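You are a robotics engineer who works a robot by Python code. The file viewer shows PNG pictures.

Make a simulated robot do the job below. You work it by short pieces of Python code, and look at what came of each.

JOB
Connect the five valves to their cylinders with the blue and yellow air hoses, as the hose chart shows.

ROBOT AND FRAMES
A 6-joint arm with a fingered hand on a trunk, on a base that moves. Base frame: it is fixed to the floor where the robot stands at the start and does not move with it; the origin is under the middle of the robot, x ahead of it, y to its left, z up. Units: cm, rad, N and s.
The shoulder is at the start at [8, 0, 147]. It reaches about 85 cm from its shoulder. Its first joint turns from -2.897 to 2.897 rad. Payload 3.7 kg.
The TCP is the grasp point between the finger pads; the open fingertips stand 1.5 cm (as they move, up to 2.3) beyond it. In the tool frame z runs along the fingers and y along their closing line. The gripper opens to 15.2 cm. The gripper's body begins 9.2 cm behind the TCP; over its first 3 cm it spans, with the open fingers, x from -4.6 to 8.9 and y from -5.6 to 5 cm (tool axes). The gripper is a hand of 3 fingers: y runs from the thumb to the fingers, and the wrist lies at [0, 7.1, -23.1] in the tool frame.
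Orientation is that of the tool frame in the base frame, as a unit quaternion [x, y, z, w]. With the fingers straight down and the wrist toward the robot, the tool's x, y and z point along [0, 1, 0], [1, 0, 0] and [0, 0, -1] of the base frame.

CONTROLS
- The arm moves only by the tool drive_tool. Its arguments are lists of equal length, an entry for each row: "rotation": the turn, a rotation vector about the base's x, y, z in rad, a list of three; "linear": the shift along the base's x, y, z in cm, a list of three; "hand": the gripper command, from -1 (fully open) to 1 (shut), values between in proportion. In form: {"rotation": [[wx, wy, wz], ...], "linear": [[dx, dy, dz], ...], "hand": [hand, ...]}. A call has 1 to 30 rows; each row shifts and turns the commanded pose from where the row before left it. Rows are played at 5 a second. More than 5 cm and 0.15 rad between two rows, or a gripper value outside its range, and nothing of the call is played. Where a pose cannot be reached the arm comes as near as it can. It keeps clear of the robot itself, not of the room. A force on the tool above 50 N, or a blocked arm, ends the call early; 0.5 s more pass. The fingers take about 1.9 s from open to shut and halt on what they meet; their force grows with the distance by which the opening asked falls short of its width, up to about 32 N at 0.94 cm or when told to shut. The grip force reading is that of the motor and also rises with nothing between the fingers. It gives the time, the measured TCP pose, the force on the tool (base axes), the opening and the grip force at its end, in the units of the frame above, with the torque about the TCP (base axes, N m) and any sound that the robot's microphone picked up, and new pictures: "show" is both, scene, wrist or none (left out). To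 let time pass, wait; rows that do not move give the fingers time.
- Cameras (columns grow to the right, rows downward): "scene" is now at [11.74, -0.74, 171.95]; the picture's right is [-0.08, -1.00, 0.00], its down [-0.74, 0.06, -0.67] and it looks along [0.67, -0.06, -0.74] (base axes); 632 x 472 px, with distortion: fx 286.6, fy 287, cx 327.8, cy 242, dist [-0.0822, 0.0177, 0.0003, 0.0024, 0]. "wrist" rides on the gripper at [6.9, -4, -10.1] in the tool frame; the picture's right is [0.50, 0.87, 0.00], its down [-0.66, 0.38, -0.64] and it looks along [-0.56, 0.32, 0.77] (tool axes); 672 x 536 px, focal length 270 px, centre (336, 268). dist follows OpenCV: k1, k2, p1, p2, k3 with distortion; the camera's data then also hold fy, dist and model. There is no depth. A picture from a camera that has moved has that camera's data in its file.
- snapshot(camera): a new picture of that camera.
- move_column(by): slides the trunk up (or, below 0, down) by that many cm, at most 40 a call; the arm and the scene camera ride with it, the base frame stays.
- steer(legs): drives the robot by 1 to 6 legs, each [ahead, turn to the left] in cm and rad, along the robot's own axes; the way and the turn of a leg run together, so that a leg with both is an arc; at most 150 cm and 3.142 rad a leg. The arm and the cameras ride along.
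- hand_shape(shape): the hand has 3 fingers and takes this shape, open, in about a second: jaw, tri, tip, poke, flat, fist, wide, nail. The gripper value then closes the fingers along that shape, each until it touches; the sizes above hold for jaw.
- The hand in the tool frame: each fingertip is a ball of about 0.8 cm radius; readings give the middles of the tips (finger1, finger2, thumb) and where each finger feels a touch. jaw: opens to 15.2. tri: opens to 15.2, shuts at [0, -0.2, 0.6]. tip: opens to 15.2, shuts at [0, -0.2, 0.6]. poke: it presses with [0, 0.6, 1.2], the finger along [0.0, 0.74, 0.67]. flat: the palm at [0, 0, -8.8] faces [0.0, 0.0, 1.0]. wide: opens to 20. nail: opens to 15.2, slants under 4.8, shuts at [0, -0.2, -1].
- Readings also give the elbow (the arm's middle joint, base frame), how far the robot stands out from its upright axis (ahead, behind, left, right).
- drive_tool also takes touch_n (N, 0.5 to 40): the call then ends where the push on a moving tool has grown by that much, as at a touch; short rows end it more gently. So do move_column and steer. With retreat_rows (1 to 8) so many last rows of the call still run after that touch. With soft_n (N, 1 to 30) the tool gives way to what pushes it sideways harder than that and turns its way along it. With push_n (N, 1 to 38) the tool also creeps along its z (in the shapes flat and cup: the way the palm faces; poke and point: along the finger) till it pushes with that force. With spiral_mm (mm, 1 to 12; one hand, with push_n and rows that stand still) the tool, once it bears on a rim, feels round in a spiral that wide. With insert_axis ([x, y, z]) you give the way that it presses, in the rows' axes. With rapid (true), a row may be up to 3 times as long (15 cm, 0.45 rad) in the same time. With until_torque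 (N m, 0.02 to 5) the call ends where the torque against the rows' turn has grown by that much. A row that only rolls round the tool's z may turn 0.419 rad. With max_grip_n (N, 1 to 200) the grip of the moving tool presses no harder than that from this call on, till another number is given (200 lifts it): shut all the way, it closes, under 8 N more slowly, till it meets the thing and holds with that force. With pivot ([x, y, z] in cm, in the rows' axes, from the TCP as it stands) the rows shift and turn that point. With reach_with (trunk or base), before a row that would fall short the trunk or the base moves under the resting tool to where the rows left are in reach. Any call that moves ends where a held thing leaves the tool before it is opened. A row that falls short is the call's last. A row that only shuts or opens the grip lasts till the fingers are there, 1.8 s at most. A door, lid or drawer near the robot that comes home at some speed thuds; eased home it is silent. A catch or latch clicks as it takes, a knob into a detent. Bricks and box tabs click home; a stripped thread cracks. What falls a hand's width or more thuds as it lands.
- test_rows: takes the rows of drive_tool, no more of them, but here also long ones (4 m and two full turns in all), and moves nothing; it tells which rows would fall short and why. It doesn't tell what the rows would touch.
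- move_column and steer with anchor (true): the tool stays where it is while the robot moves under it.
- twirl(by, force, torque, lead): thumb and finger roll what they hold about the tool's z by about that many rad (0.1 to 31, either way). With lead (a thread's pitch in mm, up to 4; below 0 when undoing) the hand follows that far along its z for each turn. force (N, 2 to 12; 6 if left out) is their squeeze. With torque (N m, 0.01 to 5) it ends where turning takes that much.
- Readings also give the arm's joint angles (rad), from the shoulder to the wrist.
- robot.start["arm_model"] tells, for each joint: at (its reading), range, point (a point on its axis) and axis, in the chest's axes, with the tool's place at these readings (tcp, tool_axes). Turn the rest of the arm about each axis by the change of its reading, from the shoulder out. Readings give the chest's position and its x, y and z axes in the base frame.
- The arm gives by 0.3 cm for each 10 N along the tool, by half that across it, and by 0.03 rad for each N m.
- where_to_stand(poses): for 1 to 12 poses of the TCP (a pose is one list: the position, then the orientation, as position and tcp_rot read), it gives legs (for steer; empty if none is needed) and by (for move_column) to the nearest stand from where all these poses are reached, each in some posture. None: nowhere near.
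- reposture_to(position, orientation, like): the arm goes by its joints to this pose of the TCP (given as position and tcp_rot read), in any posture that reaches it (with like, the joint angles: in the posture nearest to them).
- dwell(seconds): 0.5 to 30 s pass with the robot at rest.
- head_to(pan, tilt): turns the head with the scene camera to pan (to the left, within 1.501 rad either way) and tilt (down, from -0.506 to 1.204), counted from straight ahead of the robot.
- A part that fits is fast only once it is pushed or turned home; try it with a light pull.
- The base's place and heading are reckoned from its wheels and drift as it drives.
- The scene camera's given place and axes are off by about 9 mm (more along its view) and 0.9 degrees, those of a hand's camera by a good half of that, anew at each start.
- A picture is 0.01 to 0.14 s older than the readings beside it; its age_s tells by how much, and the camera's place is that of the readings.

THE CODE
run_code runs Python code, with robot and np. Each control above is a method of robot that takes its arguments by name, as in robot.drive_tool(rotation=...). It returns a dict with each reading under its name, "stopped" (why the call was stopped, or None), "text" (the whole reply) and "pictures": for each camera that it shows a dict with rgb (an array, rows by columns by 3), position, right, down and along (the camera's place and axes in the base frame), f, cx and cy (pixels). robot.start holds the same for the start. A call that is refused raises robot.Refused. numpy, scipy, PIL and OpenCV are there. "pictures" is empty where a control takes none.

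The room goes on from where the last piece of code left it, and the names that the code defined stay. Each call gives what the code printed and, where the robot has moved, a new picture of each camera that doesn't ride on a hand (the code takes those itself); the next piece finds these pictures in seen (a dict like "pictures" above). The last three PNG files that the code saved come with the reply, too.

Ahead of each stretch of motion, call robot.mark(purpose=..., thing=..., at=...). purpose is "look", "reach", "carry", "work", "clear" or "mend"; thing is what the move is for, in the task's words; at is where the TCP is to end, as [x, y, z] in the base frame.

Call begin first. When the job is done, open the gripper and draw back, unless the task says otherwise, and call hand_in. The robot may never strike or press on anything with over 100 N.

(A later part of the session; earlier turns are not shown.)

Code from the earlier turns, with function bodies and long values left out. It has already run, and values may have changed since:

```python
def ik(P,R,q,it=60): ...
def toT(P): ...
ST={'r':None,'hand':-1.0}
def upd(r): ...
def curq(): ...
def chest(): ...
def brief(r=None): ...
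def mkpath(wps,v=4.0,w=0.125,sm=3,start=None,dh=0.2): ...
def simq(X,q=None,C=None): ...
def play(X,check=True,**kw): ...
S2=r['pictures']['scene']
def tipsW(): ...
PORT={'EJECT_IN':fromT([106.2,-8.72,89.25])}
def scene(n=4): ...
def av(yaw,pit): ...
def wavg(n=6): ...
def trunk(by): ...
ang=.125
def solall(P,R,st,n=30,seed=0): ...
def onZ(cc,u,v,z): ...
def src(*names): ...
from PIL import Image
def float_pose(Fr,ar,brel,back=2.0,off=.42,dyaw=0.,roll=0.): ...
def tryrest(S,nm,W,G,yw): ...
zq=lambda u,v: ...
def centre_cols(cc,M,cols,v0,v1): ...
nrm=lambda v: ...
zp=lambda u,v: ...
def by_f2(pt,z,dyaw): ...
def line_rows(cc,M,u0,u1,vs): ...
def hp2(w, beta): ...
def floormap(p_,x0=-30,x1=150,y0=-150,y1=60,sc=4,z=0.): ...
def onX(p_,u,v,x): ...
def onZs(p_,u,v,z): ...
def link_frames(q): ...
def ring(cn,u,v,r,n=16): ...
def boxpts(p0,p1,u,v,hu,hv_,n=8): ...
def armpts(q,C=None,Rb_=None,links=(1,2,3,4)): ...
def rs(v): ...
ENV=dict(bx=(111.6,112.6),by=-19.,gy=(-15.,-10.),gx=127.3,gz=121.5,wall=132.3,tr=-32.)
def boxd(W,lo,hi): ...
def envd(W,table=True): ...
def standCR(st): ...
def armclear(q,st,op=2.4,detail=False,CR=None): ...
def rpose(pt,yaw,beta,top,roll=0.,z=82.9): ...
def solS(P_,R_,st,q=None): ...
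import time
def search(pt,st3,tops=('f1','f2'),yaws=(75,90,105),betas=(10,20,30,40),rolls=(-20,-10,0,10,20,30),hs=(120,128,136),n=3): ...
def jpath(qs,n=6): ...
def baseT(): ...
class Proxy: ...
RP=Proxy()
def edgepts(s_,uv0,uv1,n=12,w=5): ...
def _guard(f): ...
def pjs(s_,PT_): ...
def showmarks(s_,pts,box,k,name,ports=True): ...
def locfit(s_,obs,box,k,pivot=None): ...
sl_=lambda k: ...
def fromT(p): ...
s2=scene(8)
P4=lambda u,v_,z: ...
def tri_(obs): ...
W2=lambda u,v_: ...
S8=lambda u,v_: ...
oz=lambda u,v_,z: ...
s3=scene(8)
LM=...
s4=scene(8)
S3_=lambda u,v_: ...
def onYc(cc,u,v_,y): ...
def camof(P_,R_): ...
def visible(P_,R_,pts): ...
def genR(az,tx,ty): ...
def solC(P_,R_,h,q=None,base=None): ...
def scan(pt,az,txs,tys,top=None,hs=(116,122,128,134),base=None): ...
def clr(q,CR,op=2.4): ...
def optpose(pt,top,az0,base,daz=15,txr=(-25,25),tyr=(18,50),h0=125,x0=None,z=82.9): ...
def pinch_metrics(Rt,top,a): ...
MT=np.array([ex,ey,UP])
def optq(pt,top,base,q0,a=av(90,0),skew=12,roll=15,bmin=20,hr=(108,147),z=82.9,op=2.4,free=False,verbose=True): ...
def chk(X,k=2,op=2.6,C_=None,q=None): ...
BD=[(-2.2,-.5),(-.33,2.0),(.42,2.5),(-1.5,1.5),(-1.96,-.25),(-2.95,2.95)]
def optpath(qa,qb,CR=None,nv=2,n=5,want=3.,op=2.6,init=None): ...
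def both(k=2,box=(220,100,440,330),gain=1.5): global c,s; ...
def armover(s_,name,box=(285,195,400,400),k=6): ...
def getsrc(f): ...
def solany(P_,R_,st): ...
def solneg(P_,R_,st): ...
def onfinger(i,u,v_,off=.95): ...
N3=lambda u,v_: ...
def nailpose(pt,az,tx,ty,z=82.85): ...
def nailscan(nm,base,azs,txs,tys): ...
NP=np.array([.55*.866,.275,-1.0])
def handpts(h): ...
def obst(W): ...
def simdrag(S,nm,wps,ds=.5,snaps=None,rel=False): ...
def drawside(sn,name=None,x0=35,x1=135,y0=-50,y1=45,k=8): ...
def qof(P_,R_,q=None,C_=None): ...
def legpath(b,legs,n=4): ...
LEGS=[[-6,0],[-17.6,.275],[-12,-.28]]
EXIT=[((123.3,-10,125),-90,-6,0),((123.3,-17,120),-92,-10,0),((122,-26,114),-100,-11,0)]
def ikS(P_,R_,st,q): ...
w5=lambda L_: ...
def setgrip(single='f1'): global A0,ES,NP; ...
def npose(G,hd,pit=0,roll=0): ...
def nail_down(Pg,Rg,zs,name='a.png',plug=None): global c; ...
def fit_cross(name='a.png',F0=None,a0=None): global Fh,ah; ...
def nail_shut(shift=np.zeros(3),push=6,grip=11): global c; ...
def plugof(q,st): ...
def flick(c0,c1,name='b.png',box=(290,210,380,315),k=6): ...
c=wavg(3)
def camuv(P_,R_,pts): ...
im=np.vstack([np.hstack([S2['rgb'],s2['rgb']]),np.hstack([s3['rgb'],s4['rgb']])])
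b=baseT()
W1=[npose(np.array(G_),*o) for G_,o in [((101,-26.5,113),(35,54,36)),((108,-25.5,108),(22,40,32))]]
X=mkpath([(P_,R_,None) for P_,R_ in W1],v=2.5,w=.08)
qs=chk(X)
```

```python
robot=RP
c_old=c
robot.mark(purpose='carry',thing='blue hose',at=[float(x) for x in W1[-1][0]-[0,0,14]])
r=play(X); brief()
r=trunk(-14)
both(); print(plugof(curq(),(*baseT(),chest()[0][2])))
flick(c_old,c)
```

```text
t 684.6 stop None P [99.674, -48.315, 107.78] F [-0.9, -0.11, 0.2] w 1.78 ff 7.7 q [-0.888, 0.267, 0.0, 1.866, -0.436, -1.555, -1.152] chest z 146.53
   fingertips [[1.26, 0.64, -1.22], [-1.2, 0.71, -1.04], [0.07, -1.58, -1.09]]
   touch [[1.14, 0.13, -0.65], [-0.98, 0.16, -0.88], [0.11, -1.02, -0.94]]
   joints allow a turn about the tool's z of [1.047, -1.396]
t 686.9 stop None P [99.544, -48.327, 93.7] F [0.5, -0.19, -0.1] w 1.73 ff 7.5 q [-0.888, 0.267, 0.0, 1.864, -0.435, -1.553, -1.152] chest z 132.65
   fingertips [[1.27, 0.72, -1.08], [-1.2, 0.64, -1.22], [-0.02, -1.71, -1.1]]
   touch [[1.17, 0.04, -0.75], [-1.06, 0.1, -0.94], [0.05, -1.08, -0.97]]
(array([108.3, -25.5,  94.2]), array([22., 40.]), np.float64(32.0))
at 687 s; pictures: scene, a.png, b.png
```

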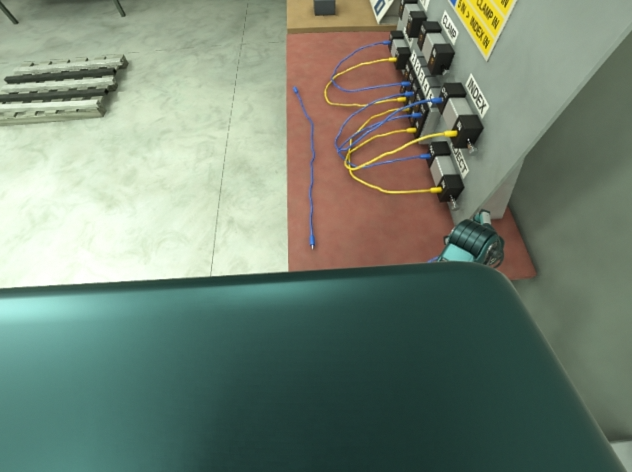

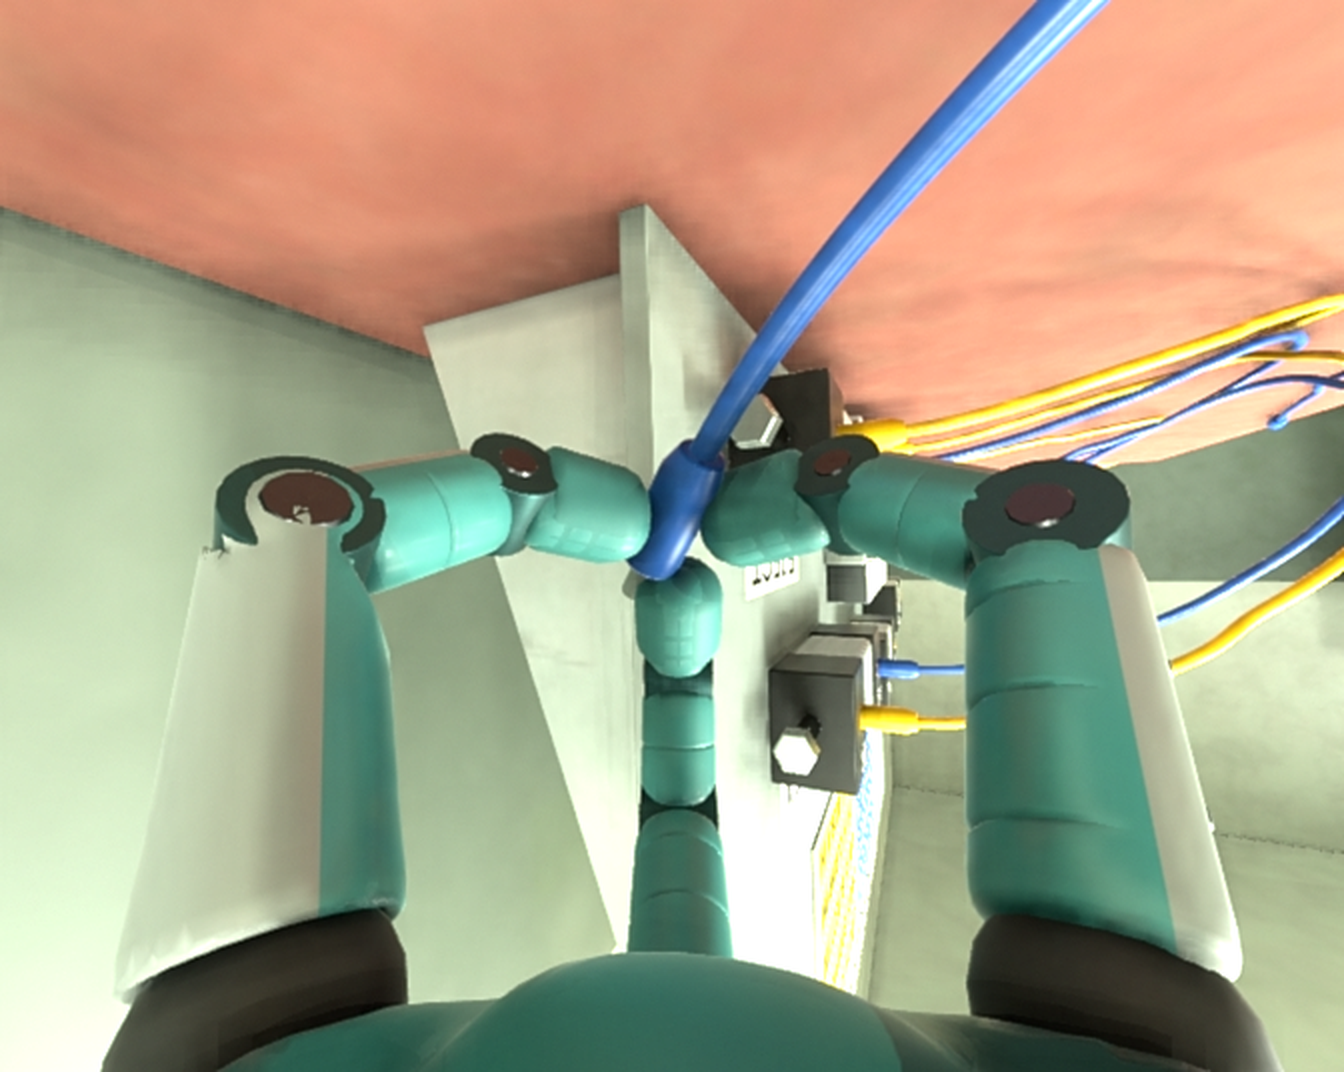

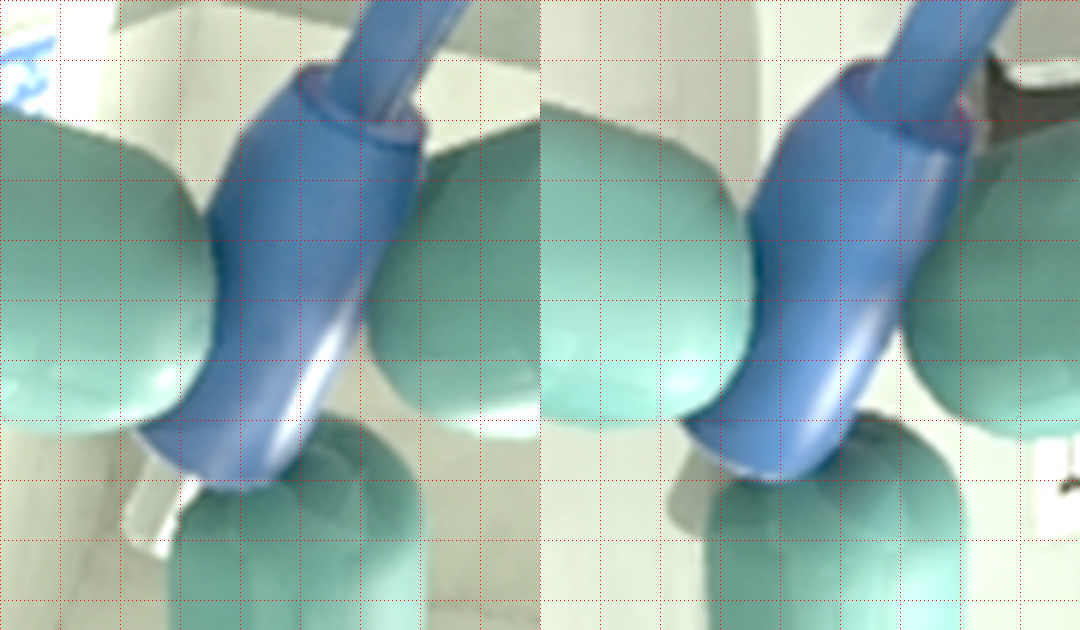

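```python
robot=RP
robot.mark(purpose='look',thing='blue hose',at=[99.5,-48.3,93.7])
r=upd(robot.head_to(pan=0.3,tilt=1.2))
s=scene(4)
Image.fromarray(np.clip(s['rgb']*1.1,0,255).astype(np.uint8)).resize((1264,944),Image.LANCZOS).save('c.png')
print(pjs(s,[[61.5,-33.3,81.9],[70,-33.3,81.9],[80,-33.3,81.9]]))
```

```text
[[190.27 371.8 ]
 [204.48 335.89]
 [220.39 296.41]]
at 689 s; pictures: scene, c.png
```

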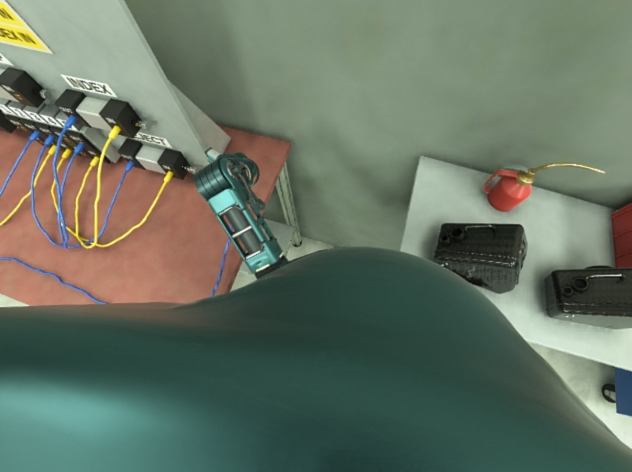

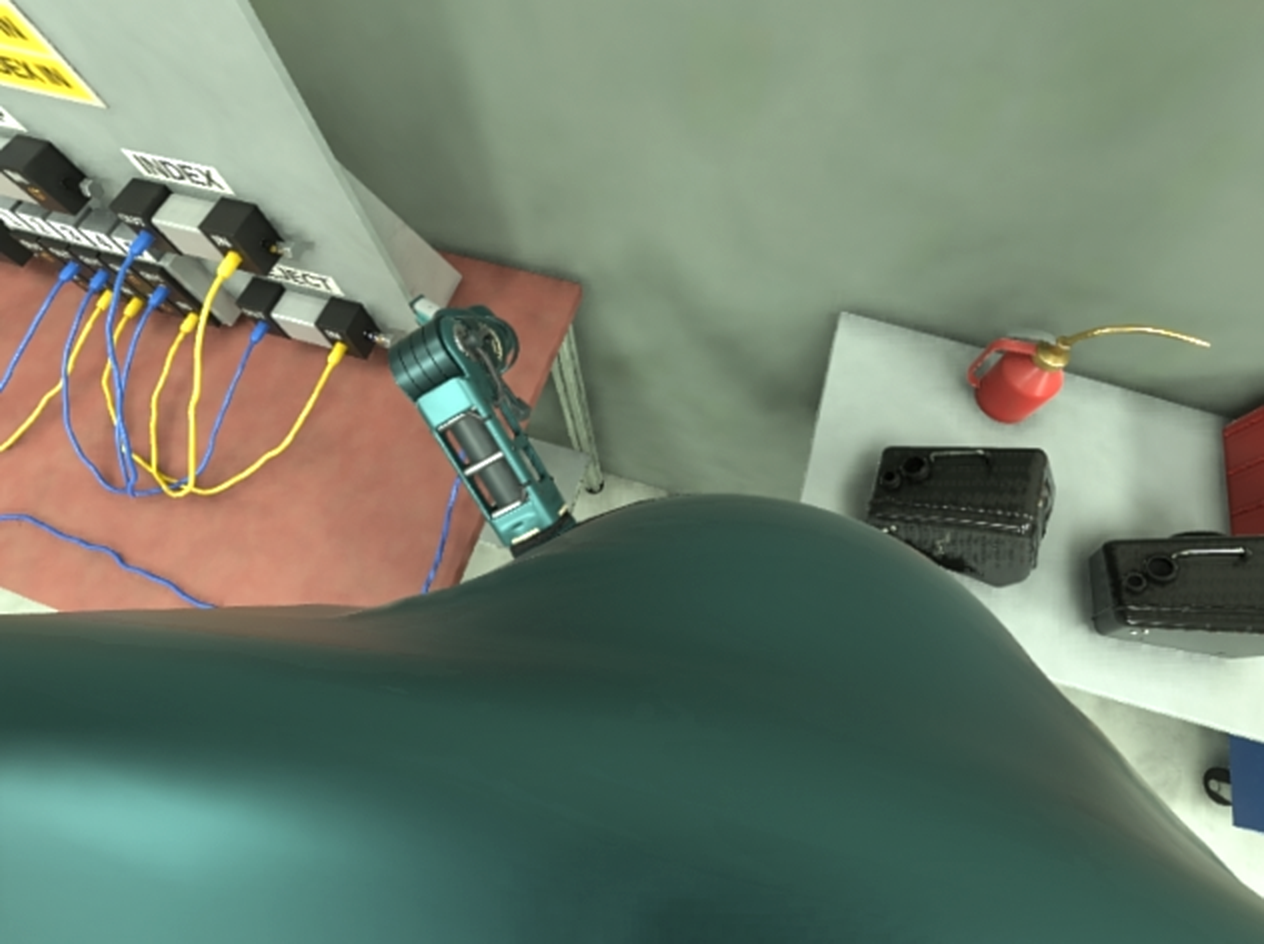

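```python
robot=RP
Image.fromarray(np.clip(s['rgb']*1.2,0,255).astype(np.uint8)).crop((190,220,270,310)).resize((960,1080),Image.LANCZOS).save('b.png')
im=s['rgb'].astype(float)
for v_ in range(240,298,4):
    row=im[v_,195:260]; bl=np.clip(row[:,2]-row[:,0],0,None); 
    u=195+(bl[:45]*np.arange(45)).sum()/max(bl[:45].sum(),1e-6)
    rd=row[:,0]-row[:,1]; idx=np.where(rd>20)[0]; ue=195+idx.max()+.5
    print(v_,round(u,1),onZs(s,u,v_,82.3).round(1),round(ue,1),onZs(s,ue,v_,81.9).round(1))
print(onZs(s,290.5,143,81.9), onZs(s,205,140,81.9))
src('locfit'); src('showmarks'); print(LM)
```

```text
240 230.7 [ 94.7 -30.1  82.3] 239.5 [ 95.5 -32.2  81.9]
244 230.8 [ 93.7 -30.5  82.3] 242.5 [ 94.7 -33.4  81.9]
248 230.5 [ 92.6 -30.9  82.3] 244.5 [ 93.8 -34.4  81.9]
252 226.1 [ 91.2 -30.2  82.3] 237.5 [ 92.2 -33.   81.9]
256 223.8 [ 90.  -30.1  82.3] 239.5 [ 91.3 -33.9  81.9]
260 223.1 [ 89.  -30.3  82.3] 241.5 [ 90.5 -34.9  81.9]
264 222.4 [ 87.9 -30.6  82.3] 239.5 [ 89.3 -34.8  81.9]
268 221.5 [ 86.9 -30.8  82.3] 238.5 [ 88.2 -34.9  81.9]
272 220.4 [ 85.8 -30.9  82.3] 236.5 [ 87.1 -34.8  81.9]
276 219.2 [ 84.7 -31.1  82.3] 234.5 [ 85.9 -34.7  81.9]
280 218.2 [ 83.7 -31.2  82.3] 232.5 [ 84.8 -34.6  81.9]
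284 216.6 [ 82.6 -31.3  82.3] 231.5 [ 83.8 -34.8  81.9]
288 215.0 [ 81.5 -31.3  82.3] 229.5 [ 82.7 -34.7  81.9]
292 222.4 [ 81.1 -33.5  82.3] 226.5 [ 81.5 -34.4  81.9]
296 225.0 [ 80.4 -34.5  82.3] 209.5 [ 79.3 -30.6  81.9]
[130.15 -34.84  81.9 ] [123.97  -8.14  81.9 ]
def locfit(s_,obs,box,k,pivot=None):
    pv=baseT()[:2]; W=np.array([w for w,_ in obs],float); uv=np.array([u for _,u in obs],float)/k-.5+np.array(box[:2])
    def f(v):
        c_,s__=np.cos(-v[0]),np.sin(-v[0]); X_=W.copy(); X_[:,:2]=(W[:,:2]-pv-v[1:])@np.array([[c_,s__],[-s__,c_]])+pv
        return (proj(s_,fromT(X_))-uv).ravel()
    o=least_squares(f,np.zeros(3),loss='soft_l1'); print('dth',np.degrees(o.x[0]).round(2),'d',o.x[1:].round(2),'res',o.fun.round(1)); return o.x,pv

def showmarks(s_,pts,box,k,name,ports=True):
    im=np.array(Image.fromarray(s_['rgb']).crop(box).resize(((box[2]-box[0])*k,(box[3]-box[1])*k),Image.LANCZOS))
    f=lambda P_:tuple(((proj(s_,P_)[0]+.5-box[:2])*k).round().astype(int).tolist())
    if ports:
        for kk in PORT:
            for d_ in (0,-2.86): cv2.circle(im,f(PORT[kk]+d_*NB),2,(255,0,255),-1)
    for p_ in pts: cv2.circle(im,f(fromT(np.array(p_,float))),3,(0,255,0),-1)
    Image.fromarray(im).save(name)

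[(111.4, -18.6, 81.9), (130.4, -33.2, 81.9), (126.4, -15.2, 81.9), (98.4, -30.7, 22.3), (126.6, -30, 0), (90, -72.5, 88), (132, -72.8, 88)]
at 689 s; pictures: b.png
```

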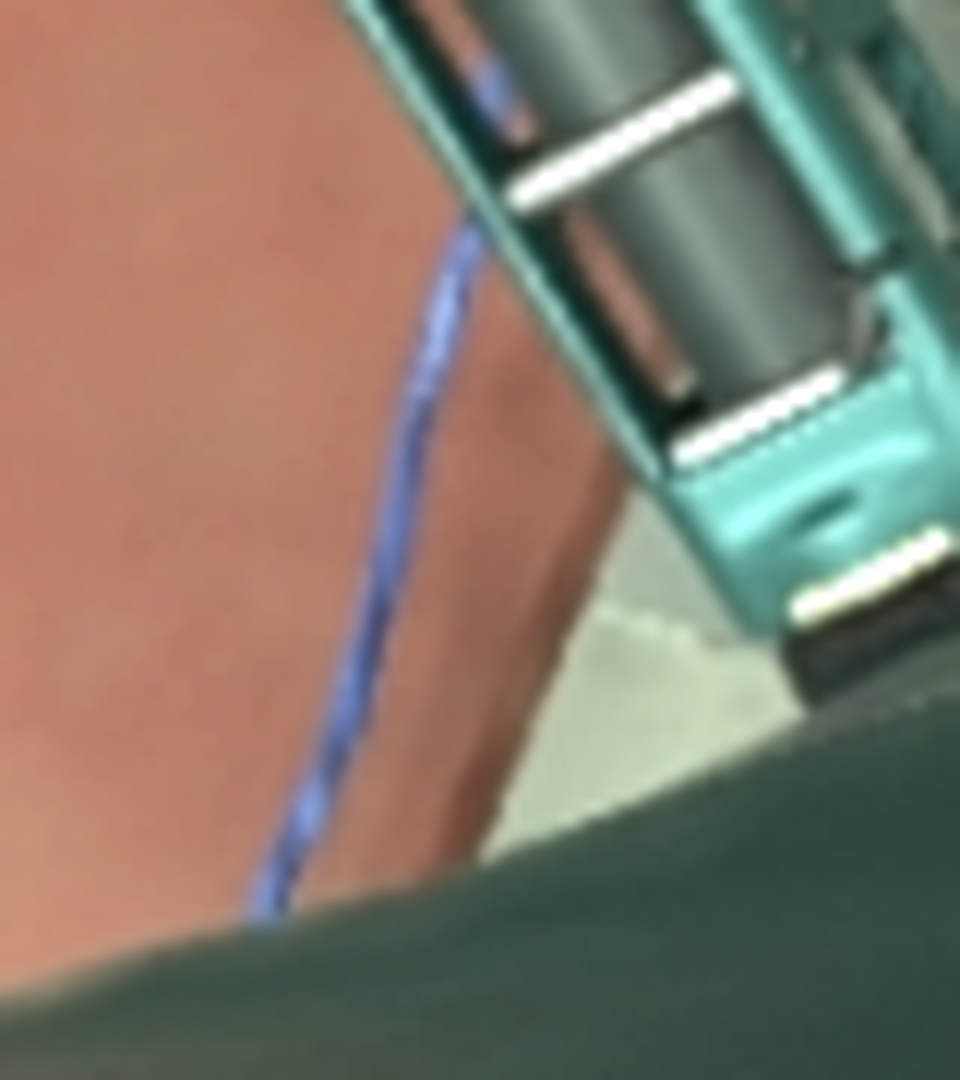

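```python
robot=RP
box=(0,80,320,240);k=4
showmarks(s,LM,box,k,'a.png')
print(list(PORT.keys()))
```

```text
['EJECT_IN', 'LIFT_IN', 'LIFT_OUT', 'STOP_IN', 'STOP_OUT', 'CLAMP_OUT', 'CLAMP_IN', 'INDEX_OUT', 'INDEX_IN', 'EJECT_OUT', '1OUT', '2OUT', '3OUT', '4OUT', '5OUT', '1IN', '2IN', '3IN', '4IN', '5IN']
at 689 s; pictures: a.png
```

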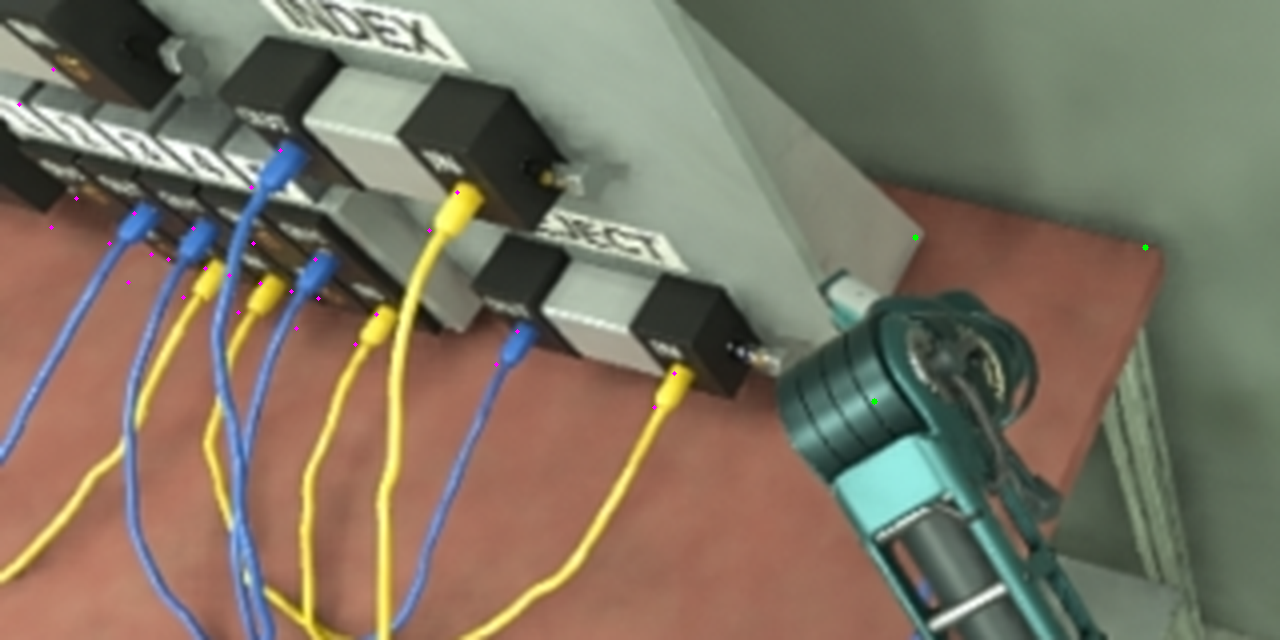

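```python
robot=RP
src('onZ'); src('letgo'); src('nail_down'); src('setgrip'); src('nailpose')
c=wavg(3)
print(onZ(c,648/2-.25,204/2-.25,81.9),onZ(c,620/2-.25,213/2-.25,81.9),onZ(c,424/2-.25,326/2-.25,81.9))
print(NP,A0,ST['hand'])
b=baseT(); st=(*b,chest()[0][2])
W1=[npose(np.array(G_),*o) for G_,o in [((112,-26,90),(14,26,28)),((116.3,-26.3,85.6),(8,8,24))]]
X=mkpath([(P_,R_,None) for P_,R_ in W1],v=2.0,w=.08)
qs=chk(X)
```

```text
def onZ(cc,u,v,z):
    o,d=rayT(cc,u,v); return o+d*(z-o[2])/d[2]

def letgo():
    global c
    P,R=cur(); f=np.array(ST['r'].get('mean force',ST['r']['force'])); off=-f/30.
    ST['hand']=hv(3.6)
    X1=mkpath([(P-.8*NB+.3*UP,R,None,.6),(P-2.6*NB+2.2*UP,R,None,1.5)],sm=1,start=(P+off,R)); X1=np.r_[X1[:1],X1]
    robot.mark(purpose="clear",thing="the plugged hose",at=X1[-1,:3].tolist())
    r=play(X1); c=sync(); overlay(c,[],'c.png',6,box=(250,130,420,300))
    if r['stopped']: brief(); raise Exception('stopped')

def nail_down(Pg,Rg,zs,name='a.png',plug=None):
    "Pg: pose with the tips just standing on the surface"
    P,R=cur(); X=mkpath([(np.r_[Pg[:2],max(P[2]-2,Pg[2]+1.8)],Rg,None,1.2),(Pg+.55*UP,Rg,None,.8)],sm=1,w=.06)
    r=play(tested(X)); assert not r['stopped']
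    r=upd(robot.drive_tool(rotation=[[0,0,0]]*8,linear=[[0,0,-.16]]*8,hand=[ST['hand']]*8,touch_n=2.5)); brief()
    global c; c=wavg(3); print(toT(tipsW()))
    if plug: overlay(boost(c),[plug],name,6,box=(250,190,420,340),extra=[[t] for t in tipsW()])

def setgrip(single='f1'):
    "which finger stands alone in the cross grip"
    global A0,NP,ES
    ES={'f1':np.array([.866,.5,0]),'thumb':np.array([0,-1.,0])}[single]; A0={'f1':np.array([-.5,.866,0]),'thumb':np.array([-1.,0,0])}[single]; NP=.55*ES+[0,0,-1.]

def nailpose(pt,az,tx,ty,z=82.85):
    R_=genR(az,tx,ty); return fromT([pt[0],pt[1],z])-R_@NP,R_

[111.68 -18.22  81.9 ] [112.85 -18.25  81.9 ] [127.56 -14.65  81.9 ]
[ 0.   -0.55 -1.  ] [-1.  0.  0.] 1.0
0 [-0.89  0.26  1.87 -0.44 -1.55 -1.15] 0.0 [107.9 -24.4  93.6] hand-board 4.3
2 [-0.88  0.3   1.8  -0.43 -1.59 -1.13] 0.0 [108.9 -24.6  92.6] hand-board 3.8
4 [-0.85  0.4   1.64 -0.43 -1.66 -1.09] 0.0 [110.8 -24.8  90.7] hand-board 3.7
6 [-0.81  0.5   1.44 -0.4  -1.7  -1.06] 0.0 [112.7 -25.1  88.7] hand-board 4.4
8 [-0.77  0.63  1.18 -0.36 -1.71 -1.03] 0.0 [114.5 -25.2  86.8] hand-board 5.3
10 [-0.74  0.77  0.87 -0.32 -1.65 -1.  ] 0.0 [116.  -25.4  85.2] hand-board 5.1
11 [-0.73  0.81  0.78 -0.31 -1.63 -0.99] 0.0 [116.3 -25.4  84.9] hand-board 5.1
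at 689 s; pictures: none, as the robot has not moved
```

```python
robot=RP
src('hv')
W1=[npose(np.array(G_),*o) for G_,o in [((112.5,-26.2,89.5),(14,24,28)),((116.3,-26.5,84.2),(6,5,22))]]
X=mkpath([(P_,R_,None) for P_,R_ in W1],v=2.0,w=.08)
qs,es=simq(X); print(qs[-1],es.max())
robot.mark(purpose='carry',thing='blue hose',at=X[-1,:3].tolist())
r=play(X,touch_n=4); brief()
both(box=(130,100,350,330)); print(toT(tipsW()))
```

```text
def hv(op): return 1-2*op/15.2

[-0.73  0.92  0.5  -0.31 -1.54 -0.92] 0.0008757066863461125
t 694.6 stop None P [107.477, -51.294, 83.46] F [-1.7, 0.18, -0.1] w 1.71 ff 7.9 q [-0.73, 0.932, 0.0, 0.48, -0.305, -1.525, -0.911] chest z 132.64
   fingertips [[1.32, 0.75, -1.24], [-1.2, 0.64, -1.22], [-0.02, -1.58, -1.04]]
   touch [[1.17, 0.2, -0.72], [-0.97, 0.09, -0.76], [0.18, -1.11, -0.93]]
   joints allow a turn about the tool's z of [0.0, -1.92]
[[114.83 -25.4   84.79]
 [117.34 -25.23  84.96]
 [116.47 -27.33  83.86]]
at 695 s; pictures: scene, a.png, b.png
```

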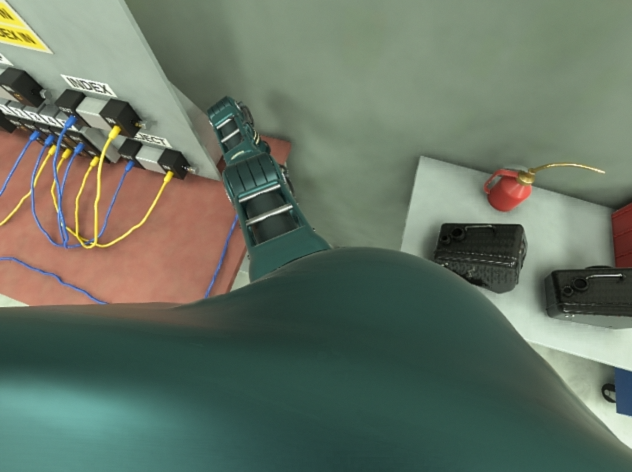

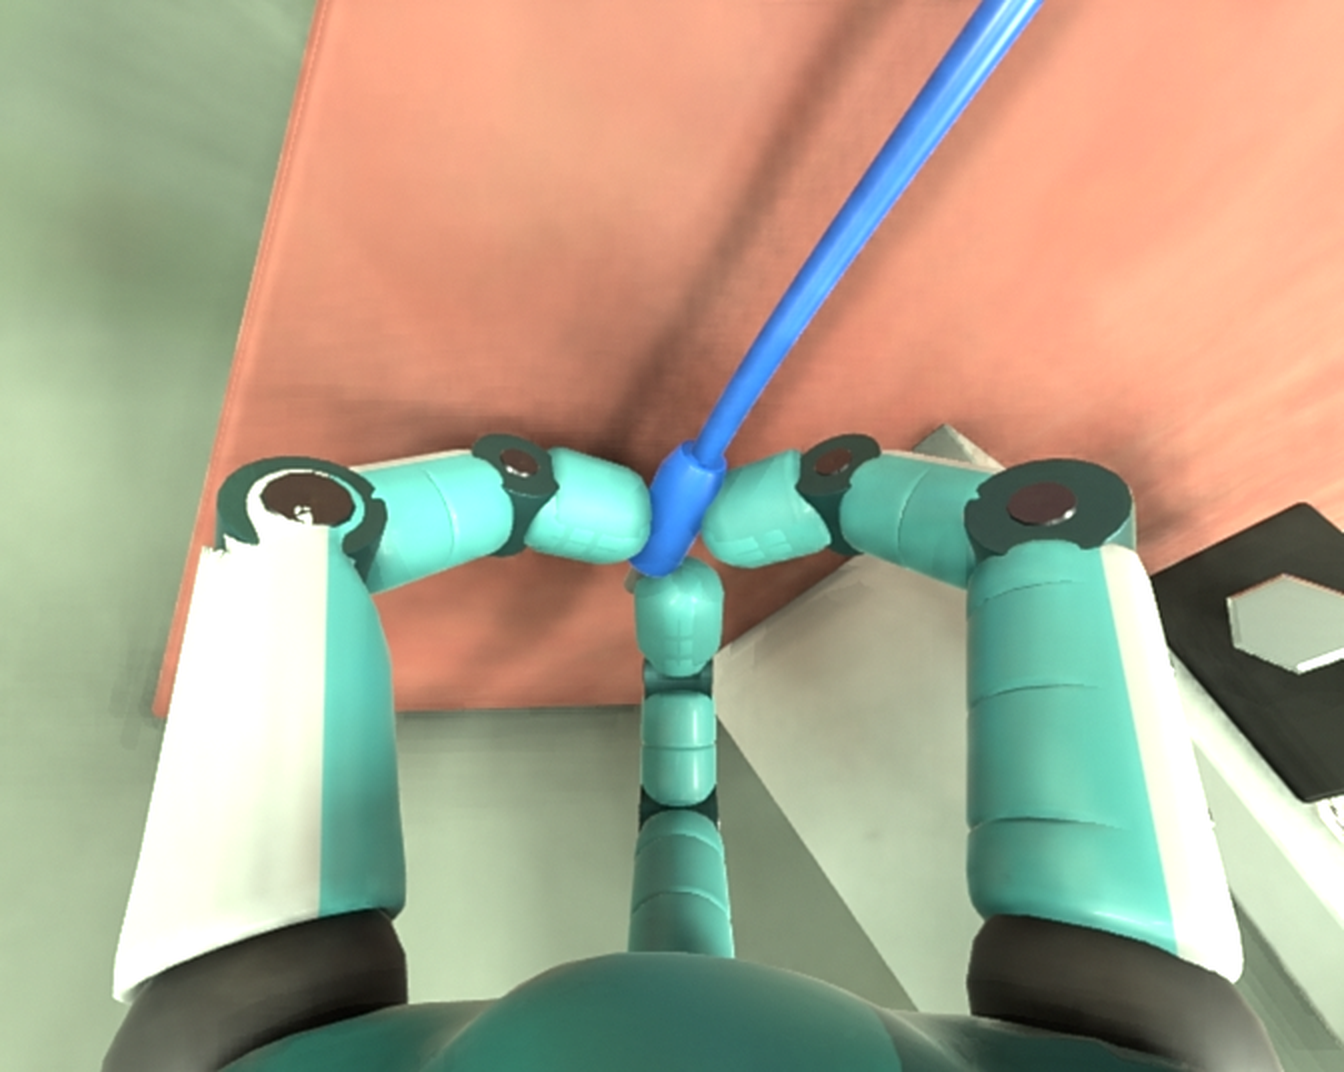

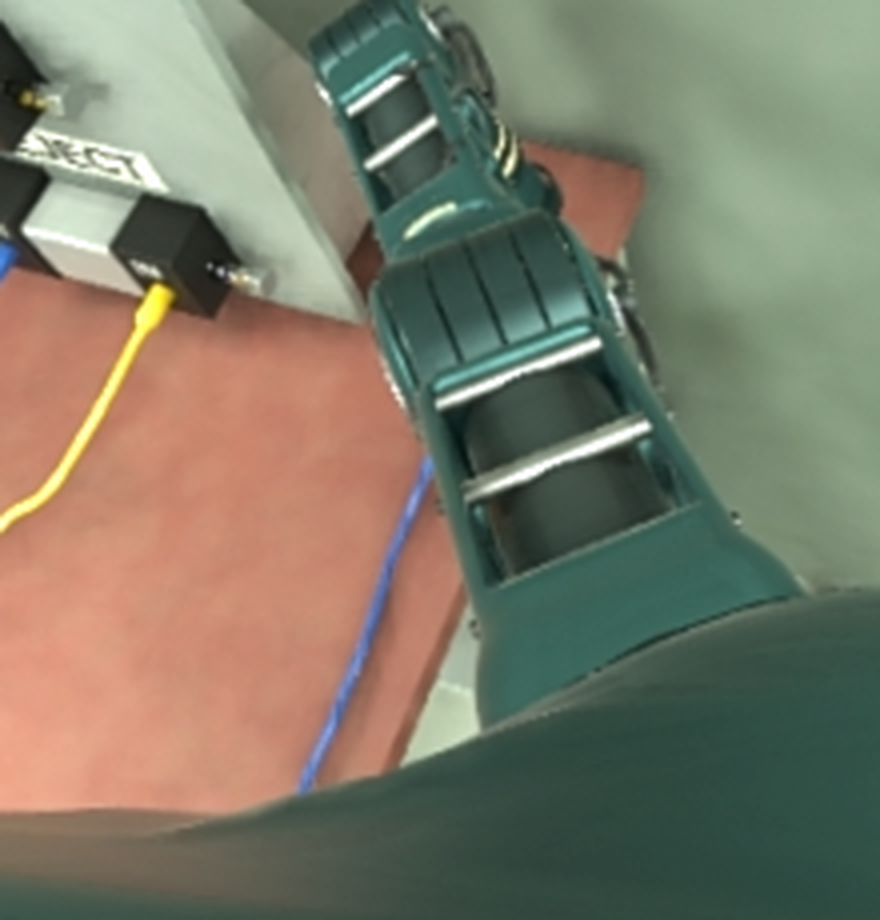

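```python
robot=RP
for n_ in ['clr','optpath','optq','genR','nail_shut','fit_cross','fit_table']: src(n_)
print(EXIT if len(str(EXIT))<1500 else len(EXIT)); print(LEGS)
```

```text
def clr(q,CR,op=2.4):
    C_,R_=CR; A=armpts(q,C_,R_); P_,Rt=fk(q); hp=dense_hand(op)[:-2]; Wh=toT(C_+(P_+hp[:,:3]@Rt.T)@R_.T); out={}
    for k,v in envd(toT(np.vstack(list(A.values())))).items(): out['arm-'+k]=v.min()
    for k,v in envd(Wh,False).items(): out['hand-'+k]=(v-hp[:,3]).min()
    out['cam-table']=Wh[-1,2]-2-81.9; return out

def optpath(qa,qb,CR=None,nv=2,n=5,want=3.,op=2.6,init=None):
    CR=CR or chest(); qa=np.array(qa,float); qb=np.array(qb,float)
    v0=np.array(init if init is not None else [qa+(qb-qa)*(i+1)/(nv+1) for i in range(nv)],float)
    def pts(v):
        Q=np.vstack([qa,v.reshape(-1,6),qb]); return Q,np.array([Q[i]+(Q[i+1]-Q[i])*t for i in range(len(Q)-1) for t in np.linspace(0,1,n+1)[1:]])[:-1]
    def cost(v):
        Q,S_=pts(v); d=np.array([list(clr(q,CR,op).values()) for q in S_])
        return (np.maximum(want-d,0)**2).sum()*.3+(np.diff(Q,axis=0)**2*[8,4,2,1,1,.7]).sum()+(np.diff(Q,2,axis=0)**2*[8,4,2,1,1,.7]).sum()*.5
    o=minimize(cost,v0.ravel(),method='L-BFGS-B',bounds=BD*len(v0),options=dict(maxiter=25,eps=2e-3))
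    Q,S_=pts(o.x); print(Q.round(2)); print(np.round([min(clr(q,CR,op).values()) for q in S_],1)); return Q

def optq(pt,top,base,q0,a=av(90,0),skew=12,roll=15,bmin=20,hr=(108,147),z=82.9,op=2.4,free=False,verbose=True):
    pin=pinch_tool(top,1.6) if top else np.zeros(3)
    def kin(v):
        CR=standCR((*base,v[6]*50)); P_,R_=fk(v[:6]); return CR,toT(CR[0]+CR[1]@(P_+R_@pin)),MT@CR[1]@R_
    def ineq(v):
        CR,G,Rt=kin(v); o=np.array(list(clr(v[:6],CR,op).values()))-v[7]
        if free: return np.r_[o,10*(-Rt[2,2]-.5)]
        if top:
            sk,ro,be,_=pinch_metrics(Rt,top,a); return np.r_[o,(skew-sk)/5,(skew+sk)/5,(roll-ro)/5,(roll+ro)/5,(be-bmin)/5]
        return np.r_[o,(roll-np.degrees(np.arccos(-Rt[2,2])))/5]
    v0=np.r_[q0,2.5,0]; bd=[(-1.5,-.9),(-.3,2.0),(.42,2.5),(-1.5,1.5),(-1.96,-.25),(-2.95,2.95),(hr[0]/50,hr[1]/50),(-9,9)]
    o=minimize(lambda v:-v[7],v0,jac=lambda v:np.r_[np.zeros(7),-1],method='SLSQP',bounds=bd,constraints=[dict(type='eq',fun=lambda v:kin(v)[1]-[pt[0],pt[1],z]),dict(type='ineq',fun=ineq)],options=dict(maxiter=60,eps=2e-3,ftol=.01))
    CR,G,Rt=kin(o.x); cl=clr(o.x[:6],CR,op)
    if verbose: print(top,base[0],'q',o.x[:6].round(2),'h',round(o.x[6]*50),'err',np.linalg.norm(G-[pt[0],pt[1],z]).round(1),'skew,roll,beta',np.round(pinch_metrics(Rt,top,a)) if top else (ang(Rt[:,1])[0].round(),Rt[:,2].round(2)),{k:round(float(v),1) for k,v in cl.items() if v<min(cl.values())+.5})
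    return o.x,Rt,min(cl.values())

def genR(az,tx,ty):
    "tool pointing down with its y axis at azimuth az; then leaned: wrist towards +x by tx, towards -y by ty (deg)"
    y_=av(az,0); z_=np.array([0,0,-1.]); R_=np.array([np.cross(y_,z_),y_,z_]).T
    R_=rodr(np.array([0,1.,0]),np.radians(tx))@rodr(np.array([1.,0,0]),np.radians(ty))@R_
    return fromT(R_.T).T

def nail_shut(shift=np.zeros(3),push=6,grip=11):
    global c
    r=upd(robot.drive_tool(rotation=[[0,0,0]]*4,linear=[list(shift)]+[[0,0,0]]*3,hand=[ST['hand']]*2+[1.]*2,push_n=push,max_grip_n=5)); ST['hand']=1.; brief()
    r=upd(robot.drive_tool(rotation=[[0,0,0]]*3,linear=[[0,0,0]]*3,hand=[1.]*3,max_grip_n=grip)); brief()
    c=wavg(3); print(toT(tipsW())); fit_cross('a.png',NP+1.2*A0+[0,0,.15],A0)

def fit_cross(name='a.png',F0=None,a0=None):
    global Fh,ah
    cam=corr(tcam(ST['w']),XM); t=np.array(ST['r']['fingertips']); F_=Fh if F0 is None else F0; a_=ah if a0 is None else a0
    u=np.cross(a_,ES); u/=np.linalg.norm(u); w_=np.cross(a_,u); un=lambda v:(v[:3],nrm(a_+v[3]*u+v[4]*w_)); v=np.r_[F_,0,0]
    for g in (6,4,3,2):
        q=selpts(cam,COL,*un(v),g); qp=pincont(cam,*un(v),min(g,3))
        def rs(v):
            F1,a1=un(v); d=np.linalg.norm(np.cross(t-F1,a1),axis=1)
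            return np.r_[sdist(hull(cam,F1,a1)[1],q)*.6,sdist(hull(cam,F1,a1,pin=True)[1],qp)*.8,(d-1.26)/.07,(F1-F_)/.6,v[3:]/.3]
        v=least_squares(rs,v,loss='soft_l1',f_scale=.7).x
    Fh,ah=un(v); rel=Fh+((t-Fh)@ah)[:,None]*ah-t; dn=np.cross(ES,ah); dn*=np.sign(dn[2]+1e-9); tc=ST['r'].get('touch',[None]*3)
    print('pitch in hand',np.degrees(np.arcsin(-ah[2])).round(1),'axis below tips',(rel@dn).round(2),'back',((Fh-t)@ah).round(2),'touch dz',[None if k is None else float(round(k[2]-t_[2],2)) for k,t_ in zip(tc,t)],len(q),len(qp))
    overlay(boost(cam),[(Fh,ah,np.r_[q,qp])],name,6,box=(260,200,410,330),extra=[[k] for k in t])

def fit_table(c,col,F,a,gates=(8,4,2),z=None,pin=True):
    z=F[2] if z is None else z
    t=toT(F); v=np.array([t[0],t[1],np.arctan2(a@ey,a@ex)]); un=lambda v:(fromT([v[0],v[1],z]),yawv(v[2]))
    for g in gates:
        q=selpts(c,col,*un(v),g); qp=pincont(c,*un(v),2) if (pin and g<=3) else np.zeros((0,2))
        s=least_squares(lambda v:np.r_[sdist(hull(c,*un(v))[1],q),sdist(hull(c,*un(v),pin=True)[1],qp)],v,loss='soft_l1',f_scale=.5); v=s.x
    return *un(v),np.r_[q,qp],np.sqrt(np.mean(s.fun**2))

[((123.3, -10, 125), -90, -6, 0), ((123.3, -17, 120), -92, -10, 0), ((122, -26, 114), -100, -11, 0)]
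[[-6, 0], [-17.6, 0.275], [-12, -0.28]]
at 695 s; pictures: none, as the robot has not moved
```

```python
robot=RP
QS=[[-1.19,-.28,2.35,.26,-1.92,.59],[-1.06,-.18,2.5,.38,-1.96,1.04],[-1.06,.15,2.38,.31,-1.9,1.42],[-1.16,.70,1.62,.5,-1.9,1.35]]
setgrip('f1')
for bx in (96,102.3):
  for q_ in QS:
    st=(bx,-59.5,0,142); o=clr(np.array(q_),standCR(st),3.2); k=min(o,key=o.get); print(bx,plugof(np.array(q_),st),k,round(o[k],1))
for P_,R_ in EXIT: print(toT(P_).round(1),(MT@R_)[:,2].round(2),ang(MT@R_@A0))
print(ENV)
```

```text
96 (array([113.7, -31.5,  97.4]), array([-3., 24.]), np.float64(37.0)) arm-shelf 7.3
96 (array([118.7, -31.2, 104. ]), array([-32.,  14.]), np.float64(43.0)) hand-board 9.2
96 (array([126.3, -24. , 111.1]), array([-55.,   4.]), np.float64(49.0)) hand-wall 2.7
96 (array([125. ,  -5.2, 113.8]), array([-37.,   3.]), np.float64(37.0)) hand-board 2.6
102.3 (array([120. , -31.5,  97.4]), array([-3., 24.]), np.float64(37.0)) hand-wall 6.1
102.3 (array([125. , -31.2, 104. ]), array([-32.,  14.]), np.float64(43.0)) hand-wall 3.4
102.3 (array([132.6, -24. , 111.1]), array([-55.,   4.]), np.float64(49.0)) hand-wall -3.6
102.3 (array([131.3,  -5.2, 113.8]), array([-37.,   3.]), np.float64(37.0)) hand-wall -2.3
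Traceback (most recent call last):
  File "code549", line 7, in <module>
    for P_,R_ in EXIT: print(toT(P_).round(1),(MT@R_)[:,2].round(2),ang(MT@R_@A0))
        ^^^^^
ValueError: too many values to unpack (expected 2)
at 695 s; pictures: none, as the robot has not moved
```

```python
robot=RP
def gp(p_,az,tx,ty): return fromT(np.array(p_,float)),genR(az,tx,ty)
b=baseT(); C_,Rb_=chest(); q=curq()
C2=C_+[0,0,14.5]; st=(*b,C2[2])
PA,RA=gp((120.5,-28,112),-100,-11,4)
print(ikS(PA,RA,st,np.array([-.7,.9,1.2,0,-1.9,1.3])))
qa=ikS(PA,RA,st,np.array([-.7,.9,1.2,0,-1.9,1.3]))[0]
LEGS_IN=[[13.5,.29],[17.6,-.278],[6,0]]
qq_=qa
for bb in legpath(b,LEGS_IN,3):
    o=ikS(PA,RA,(*bb,C2[2]),qq_); qq_=o[0]; print(bb.round(1),o)
st3=(102.3,-59.5,0,C2[2])
for e_ in EXIT[::-1]+[((122,-3,126),-70,0,0),((121,-2.6,124),-60,3,0)]:
    o=ikS(*gp(*e_),st3,qq_); qq_=o[0]; print(e_,o)
```

```text
(array([-0.59,  0.73,  1.36,  0.46, -1.4 ,  2.34]), np.float64(0.0), 'hand-wall', np.float64(3.3))
[ 69.9 -63.6   4.9] (array([-0.53,  0.61,  1.6 ,  0.43, -1.5 ,  2.42]), np.float64(0.0), 'hand-wall', np.float64(3.3))
[ 74.3 -63.   10.4] (array([-0.47,  0.5 ,  1.81,  0.41, -1.58,  2.48]), np.float64(0.0), 'hand-wall', np.float64(3.3))
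[ 78.7 -62.   15.9] (array([-0.4 ,  0.4 ,  2.  ,  0.39, -1.65,  2.54]), np.float64(0.0), 'hand-wall', np.float64(3.3))
[ 84.4 -60.6  10.6] (array([-0.6 ,  0.29,  2.19,  0.32, -1.7 ,  2.63]), np.float64(0.0), 'hand-wall', np.float64(3.3))
[ 90.2 -59.8   5.3] (array([-0.84,  0.2 ,  2.33,  0.22, -1.74,  2.73]), np.float64(0.0), 'hand-wall', np.float64(3.3))
[ 96.1 -59.5   0. ] (array([-1.13,  0.14,  2.43,  0.07, -1.75,  2.84]), np.float64(0.0), 'hand-wall', np.float64(3.3))
[ 98.1 -59.5   0. ] (array([-1.2 ,  0.12,  2.45,  0.02, -1.76,  2.88]), np.float64(0.0), 'hand-wall', np.float64(3.3))
[100.1 -59.5   0. ] (array([-1.28,  0.11,  2.47, -0.04, -1.77,  2.93]), np.float64(0.0), 'hand-wall', np.float64(3.3))
[102.1 -59.5   0. ] (array([-1.36,  0.09,  2.49, -0.1 , -1.77,  2.97]), np.float64(0.0), 'hand-wall', np.float64(3.3))
((122, -26, 114), -100, -11, 0) (array([-1.35,  0.25,  2.4 , -0.11, -1.91,  2.94]), np.float64(0.0), 'hand-wall', np.float64(1.8))
((123.3, -17, 120), -92, -10, 0) (array([-1.33,  0.59,  2.1 ,  0.  , -1.96,  2.87]), np.float64(0.0), 'hand-wall', np.float64(0.7))
((123.3, -10, 125), -90, -6, 0) (array([-1.33,  0.84,  1.79,  0.08, -1.92,  2.92]), np.float64(0.0), 'hand-wall', np.float64(0.1))
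((122, -3, 126), -70, 0, 0) (array([-1.29,  1.03,  1.34,  0.39, -1.76,  2.71]), np.float64(0.0), 'hand-wall', np.float64(2.1))
((121, -2.6, 124), -60, 3, 0) (array([-1.28,  1.02,  1.26,  0.54, -1.74,  2.58]), np.float64(0.0), 'arm-wall', np.float64(1.8))
at 695 s; pictures: none, as the robot has not moved
```

```python
robot=RP
robot=RP
robot=RP
for y_,hd in [(-29,180),(-23,178),(-13,172),(-3,165)]:
    for pit in (-32,):
        Fr=fromT(np.array([49.5,y_,74.5])); ar=fromT(av(hd,pit))
        P_,R_=float_pose(Fr,ar,62)
        for st_ in [(47,20,120),(47,35,120),(47,35,110),(38,25,115),(47,20,108)]:
            print(y_,st_,solall(P_,R_,st_,n=12))
print(toT(P_),(MT@R_).round(2))
```

```text
-29 (47, 20, 120) [[1.46, 0.44, 1.54, -0.17, -1.4, 2.54]]
-29 (47, 35, 120) []
-29 (47, 35, 110) [[1.49, 1.07, 0.67, -0.16, -1.16, 2.56]]
-29 (38, 25, 115) [[1.29, 0.68, 1.29, -0.26, -1.43, 2.7]]
-29 (47, 20, 108) [[1.46, 0.6, 1.76, -0.17, -1.77, 2.48]]
-23 (47, 20, 120) [[1.44, 0.28, 1.79, -0.2, -1.5, 2.58]]
-23 (47, 35, 120) [[1.48, 0.76, 0.95, -0.19, -1.14, 2.61]]
-23 (47, 35, 110) [[1.48, 0.82, 1.21, -0.18, -1.45, 2.55]]
-23 (38, 25, 115) [[1.26, 0.53, 1.59, -0.29, -1.58, 2.72]]
-23 (47, 20, 108) [[1.44, 0.48, 2.01, -0.21, -1.9, 2.49]]
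-13 (47, 20, 120) [[1.38, 0.05, 2.12, -0.28, -1.62, 2.69]]
-13 (47, 35, 120) [[1.45, 0.46, 1.51, -0.25, -1.42, 2.69]]
-13 (47, 35, 110) [[1.45, 0.58, 1.71, -0.25, -1.72, 2.61]]
-13 (38, 25, 115) [[1.16, 0.32, 1.95, -0.4, -1.78, 2.82]]
-13 (47, 20, 108) []
-3 (47, 20, 120) [[1.28, -0.19, 2.36, -0.39, -1.69, 2.86]]
-3 (47, 35, 120) [[1.4, 0.22, 1.89, -0.33, -1.59, 2.79]]
-3 (47, 35, 110) [[1.4, 0.38, 2.08, -0.36, -1.93, 2.67]]
-3 (38, 25, 115) [[1.03, 0.13, 2.23, -0.53, -1.95, 2.95]]
-3 (47, 20, 108) []
[51.06 -3.42 76.07] [[-0.85 -0.19 -0.48]
 [-0.29  0.95  0.13]
 [ 0.43  0.25 -0.87]]
at 695 s; pictures: none, as the robot has not moved
```

```python
robot=RP
setgrip('f1')
YbG=np.array([120.45,-3.9+1.4]); YaG=np.array([116.9,-5.5+1.4])
def bestpick(G,bx,azs,txs,tys,hs,by=-59.5,op=3.2):
    out=[]
    for az in azs:
      for tx in txs:
        for ty in tys:
          for h in hs:
            CR=standCR((bx,by,0,h)); P_,R_=nailpose(G,az,tx,ty); q_,e=ik(CR[1].T@(P_-CR[0]),CR[1].T@R_,np.array([-1.3,1.0,.9,.4,-1.6,2.5]))
            if e>.05 or q_[2]<.47: continue
            o=clr(q_,CR,op); k=min(o,key=o.get); out.append((round(o[k],1),k,az,tx,ty,h,q_.round(2).tolist()))
    return sorted(out,key=lambda x:-x[0])
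t0=time.time()
for bx in (99,102.3,105):
    for o in bestpick(YbG,bx,(-60,),(0,3,6,9),(2,8),(126,130,134))[:3]: print(bx,o)
print(time.time()-t0)
```

```text
99 (np.float64(1.1), 'arm-gusset', -60, 6, 8, 134, [-1.2, 0.78, 0.59, 0.84, -0.94, 1.89])
99 (np.float64(0.8), 'arm-wall', -60, 9, 8, 134, [-1.18, 0.82, 0.48, 0.93, -0.93, 1.83])
99 (np.float64(0.6), 'arm-gusset', -60, 6, 8, 130, [-1.2, 0.72, 0.86, 0.75, -1.09, 2.07])
102.3 (np.float64(1.3), 'arm-gusset', -60, 6, 2, 134, [-1.27, 0.85, 0.48, 0.76, -0.93, 2.0])
102.3 (np.float64(1.2), 'arm-gusset', -60, 6, 8, 134, [-1.26, 0.7, 0.74, 0.78, -0.94, 2.01])
102.3 (np.float64(0.8), 'arm-gusset', -60, 6, 2, 130, [-1.27, 0.77, 0.79, 0.66, -1.11, 2.18])
105 (np.float64(1.4), 'arm-gusset', -60, 6, 2, 134, [-1.32, 0.78, 0.61, 0.71, -0.95, 2.11])
105 (np.float64(1.3), 'arm-gusset', -60, 6, 8, 134, [-1.31, 0.66, 0.82, 0.74, -0.94, 2.09])
105 (np.float64(1.1), 'arm-gusset', -60, 6, 8, 130, [-1.31, 0.64, 1.02, 0.67, -1.07, 2.23])
0.5810074806213379
at 695 s; pictures: none, as the robot has not moved
```

```python
robot=RP
CRb=standCR((102.3,-59.5,0,133)); P_,R_=nailpose(YbG,-58,4,3,z=87); qh,e=ik(CRb[1].T@(P_-CRb[0]),CRb[1].T@R_,np.array([-1.3,1.0,.9,.4,-1.6,2.5])); print(qh,e,clr(qh,CRb,3.2))
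for h in (136,139,142,147):
    CR=standCR((102.3,-59.5,0,h)); o=clr(qh,CR,3.2); k=min(o,key=o.get); print(h,k,o[k])
CR=standCR((102.3,-59.5,0,145))
for az in (-100,-70,-40,-10,20):
    P_,R_=gp((120,-29,110),az,-8,6); o=ikS(P_,R_,(102.3,-59.5,0,145),np.array([-1.3,.1,2.4,0,-1.8,2.])); o2=ikS(P_,R_,(*baseT(),145),np.array([-.6,.7,1.4,0,-1.4,2.])); print(az,o,o2)
print(BD)
```

```text
[-1.28  0.74  0.89  0.63 -1.16  2.19] 0.00014750852366405472 {'arm-board': np.float64(5.52828803009393), 'arm-gusset': np.float64(1.5800111646291466), 'arm-wall': np.float64(2.1388451658839642), 'arm-cyl': np.float64(6.733808447688887), 'arm-shelf': np.float64(20.799731940579477), 'arm-table': np.float64(17.21419840708289), 'hand-board': np.float64(3.3921337771896334), 'hand-gusset': np.float64(3.064664954230349), 'hand-wall': np.float64(4.117024287235855), 'hand-cyl': np.float64(4.192133777189644), 'hand-shelf': np.float64(62.782086585310594), 'cam-table': np.float64(13.011482233102441)}
136 arm-wall 2.1388451658839642
139 arm-wall 2.1388451658839642
142 arm-wall 2.1388451658839642
147 arm-wall 2.1388451658839642
-100 (array([-1.32,  0.06,  2.55, -0.03, -1.77,  3.  ]), np.float64(0.0), 'hand-wall', np.float64(3.2)) (array([-0.55,  0.72,  1.39,  0.53, -1.44,  2.35]), np.float64(0.0), 'hand-wall', np.float64(3.2))
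-70 (array([-1.17,  0.11,  2.51,  0.41, -1.91,  2.61]), np.float64(0.0), 'hand-wall', np.float64(5.2)) (array([-0.52,  0.83,  1.18,  0.72, -1.67,  1.86]), np.float64(0.0), 'hand-wall', np.float64(5.2))
-40 (array([-1.1 ,  0.2 ,  2.42,  0.75, -2.01,  2.3 ]), np.float64(4.3), 'hand-board', np.float64(4.0)) (array([-0.53,  0.97,  0.89,  0.71, -1.89,  1.37]), np.float64(0.0), 'arm-wall', np.float64(5.1))
-10 (array([-1.06,  0.34,  2.31,  1.05, -2.01,  2.08]), np.float64(13.5), 'hand-board', np.float64(1.0)) (array([-0.57,  1.18,  0.46,  0.5 , -1.98,  0.8 ]), np.float64(0.0), 'hand-board', np.float64(2.7))
20 (array([-1.04,  0.51,  2.17,  1.4 , -2.01,  1.98]), np.float64(23.2), 'hand-board', np.float64(-1.1)) (array([-0.62,  1.38,  0.03,  0.18, -1.9 ,  0.25]), np.float64(3.0), 'hand-board', np.float64(4.8))
[(-2.2, -0.5), (-0.33, 2.0), (0.42, 2.5), (-1.5, 1.5), (-1.96, -0.25), (-2.95, 2.95)]
at 695 s; pictures: none, as the robot has not moved
```

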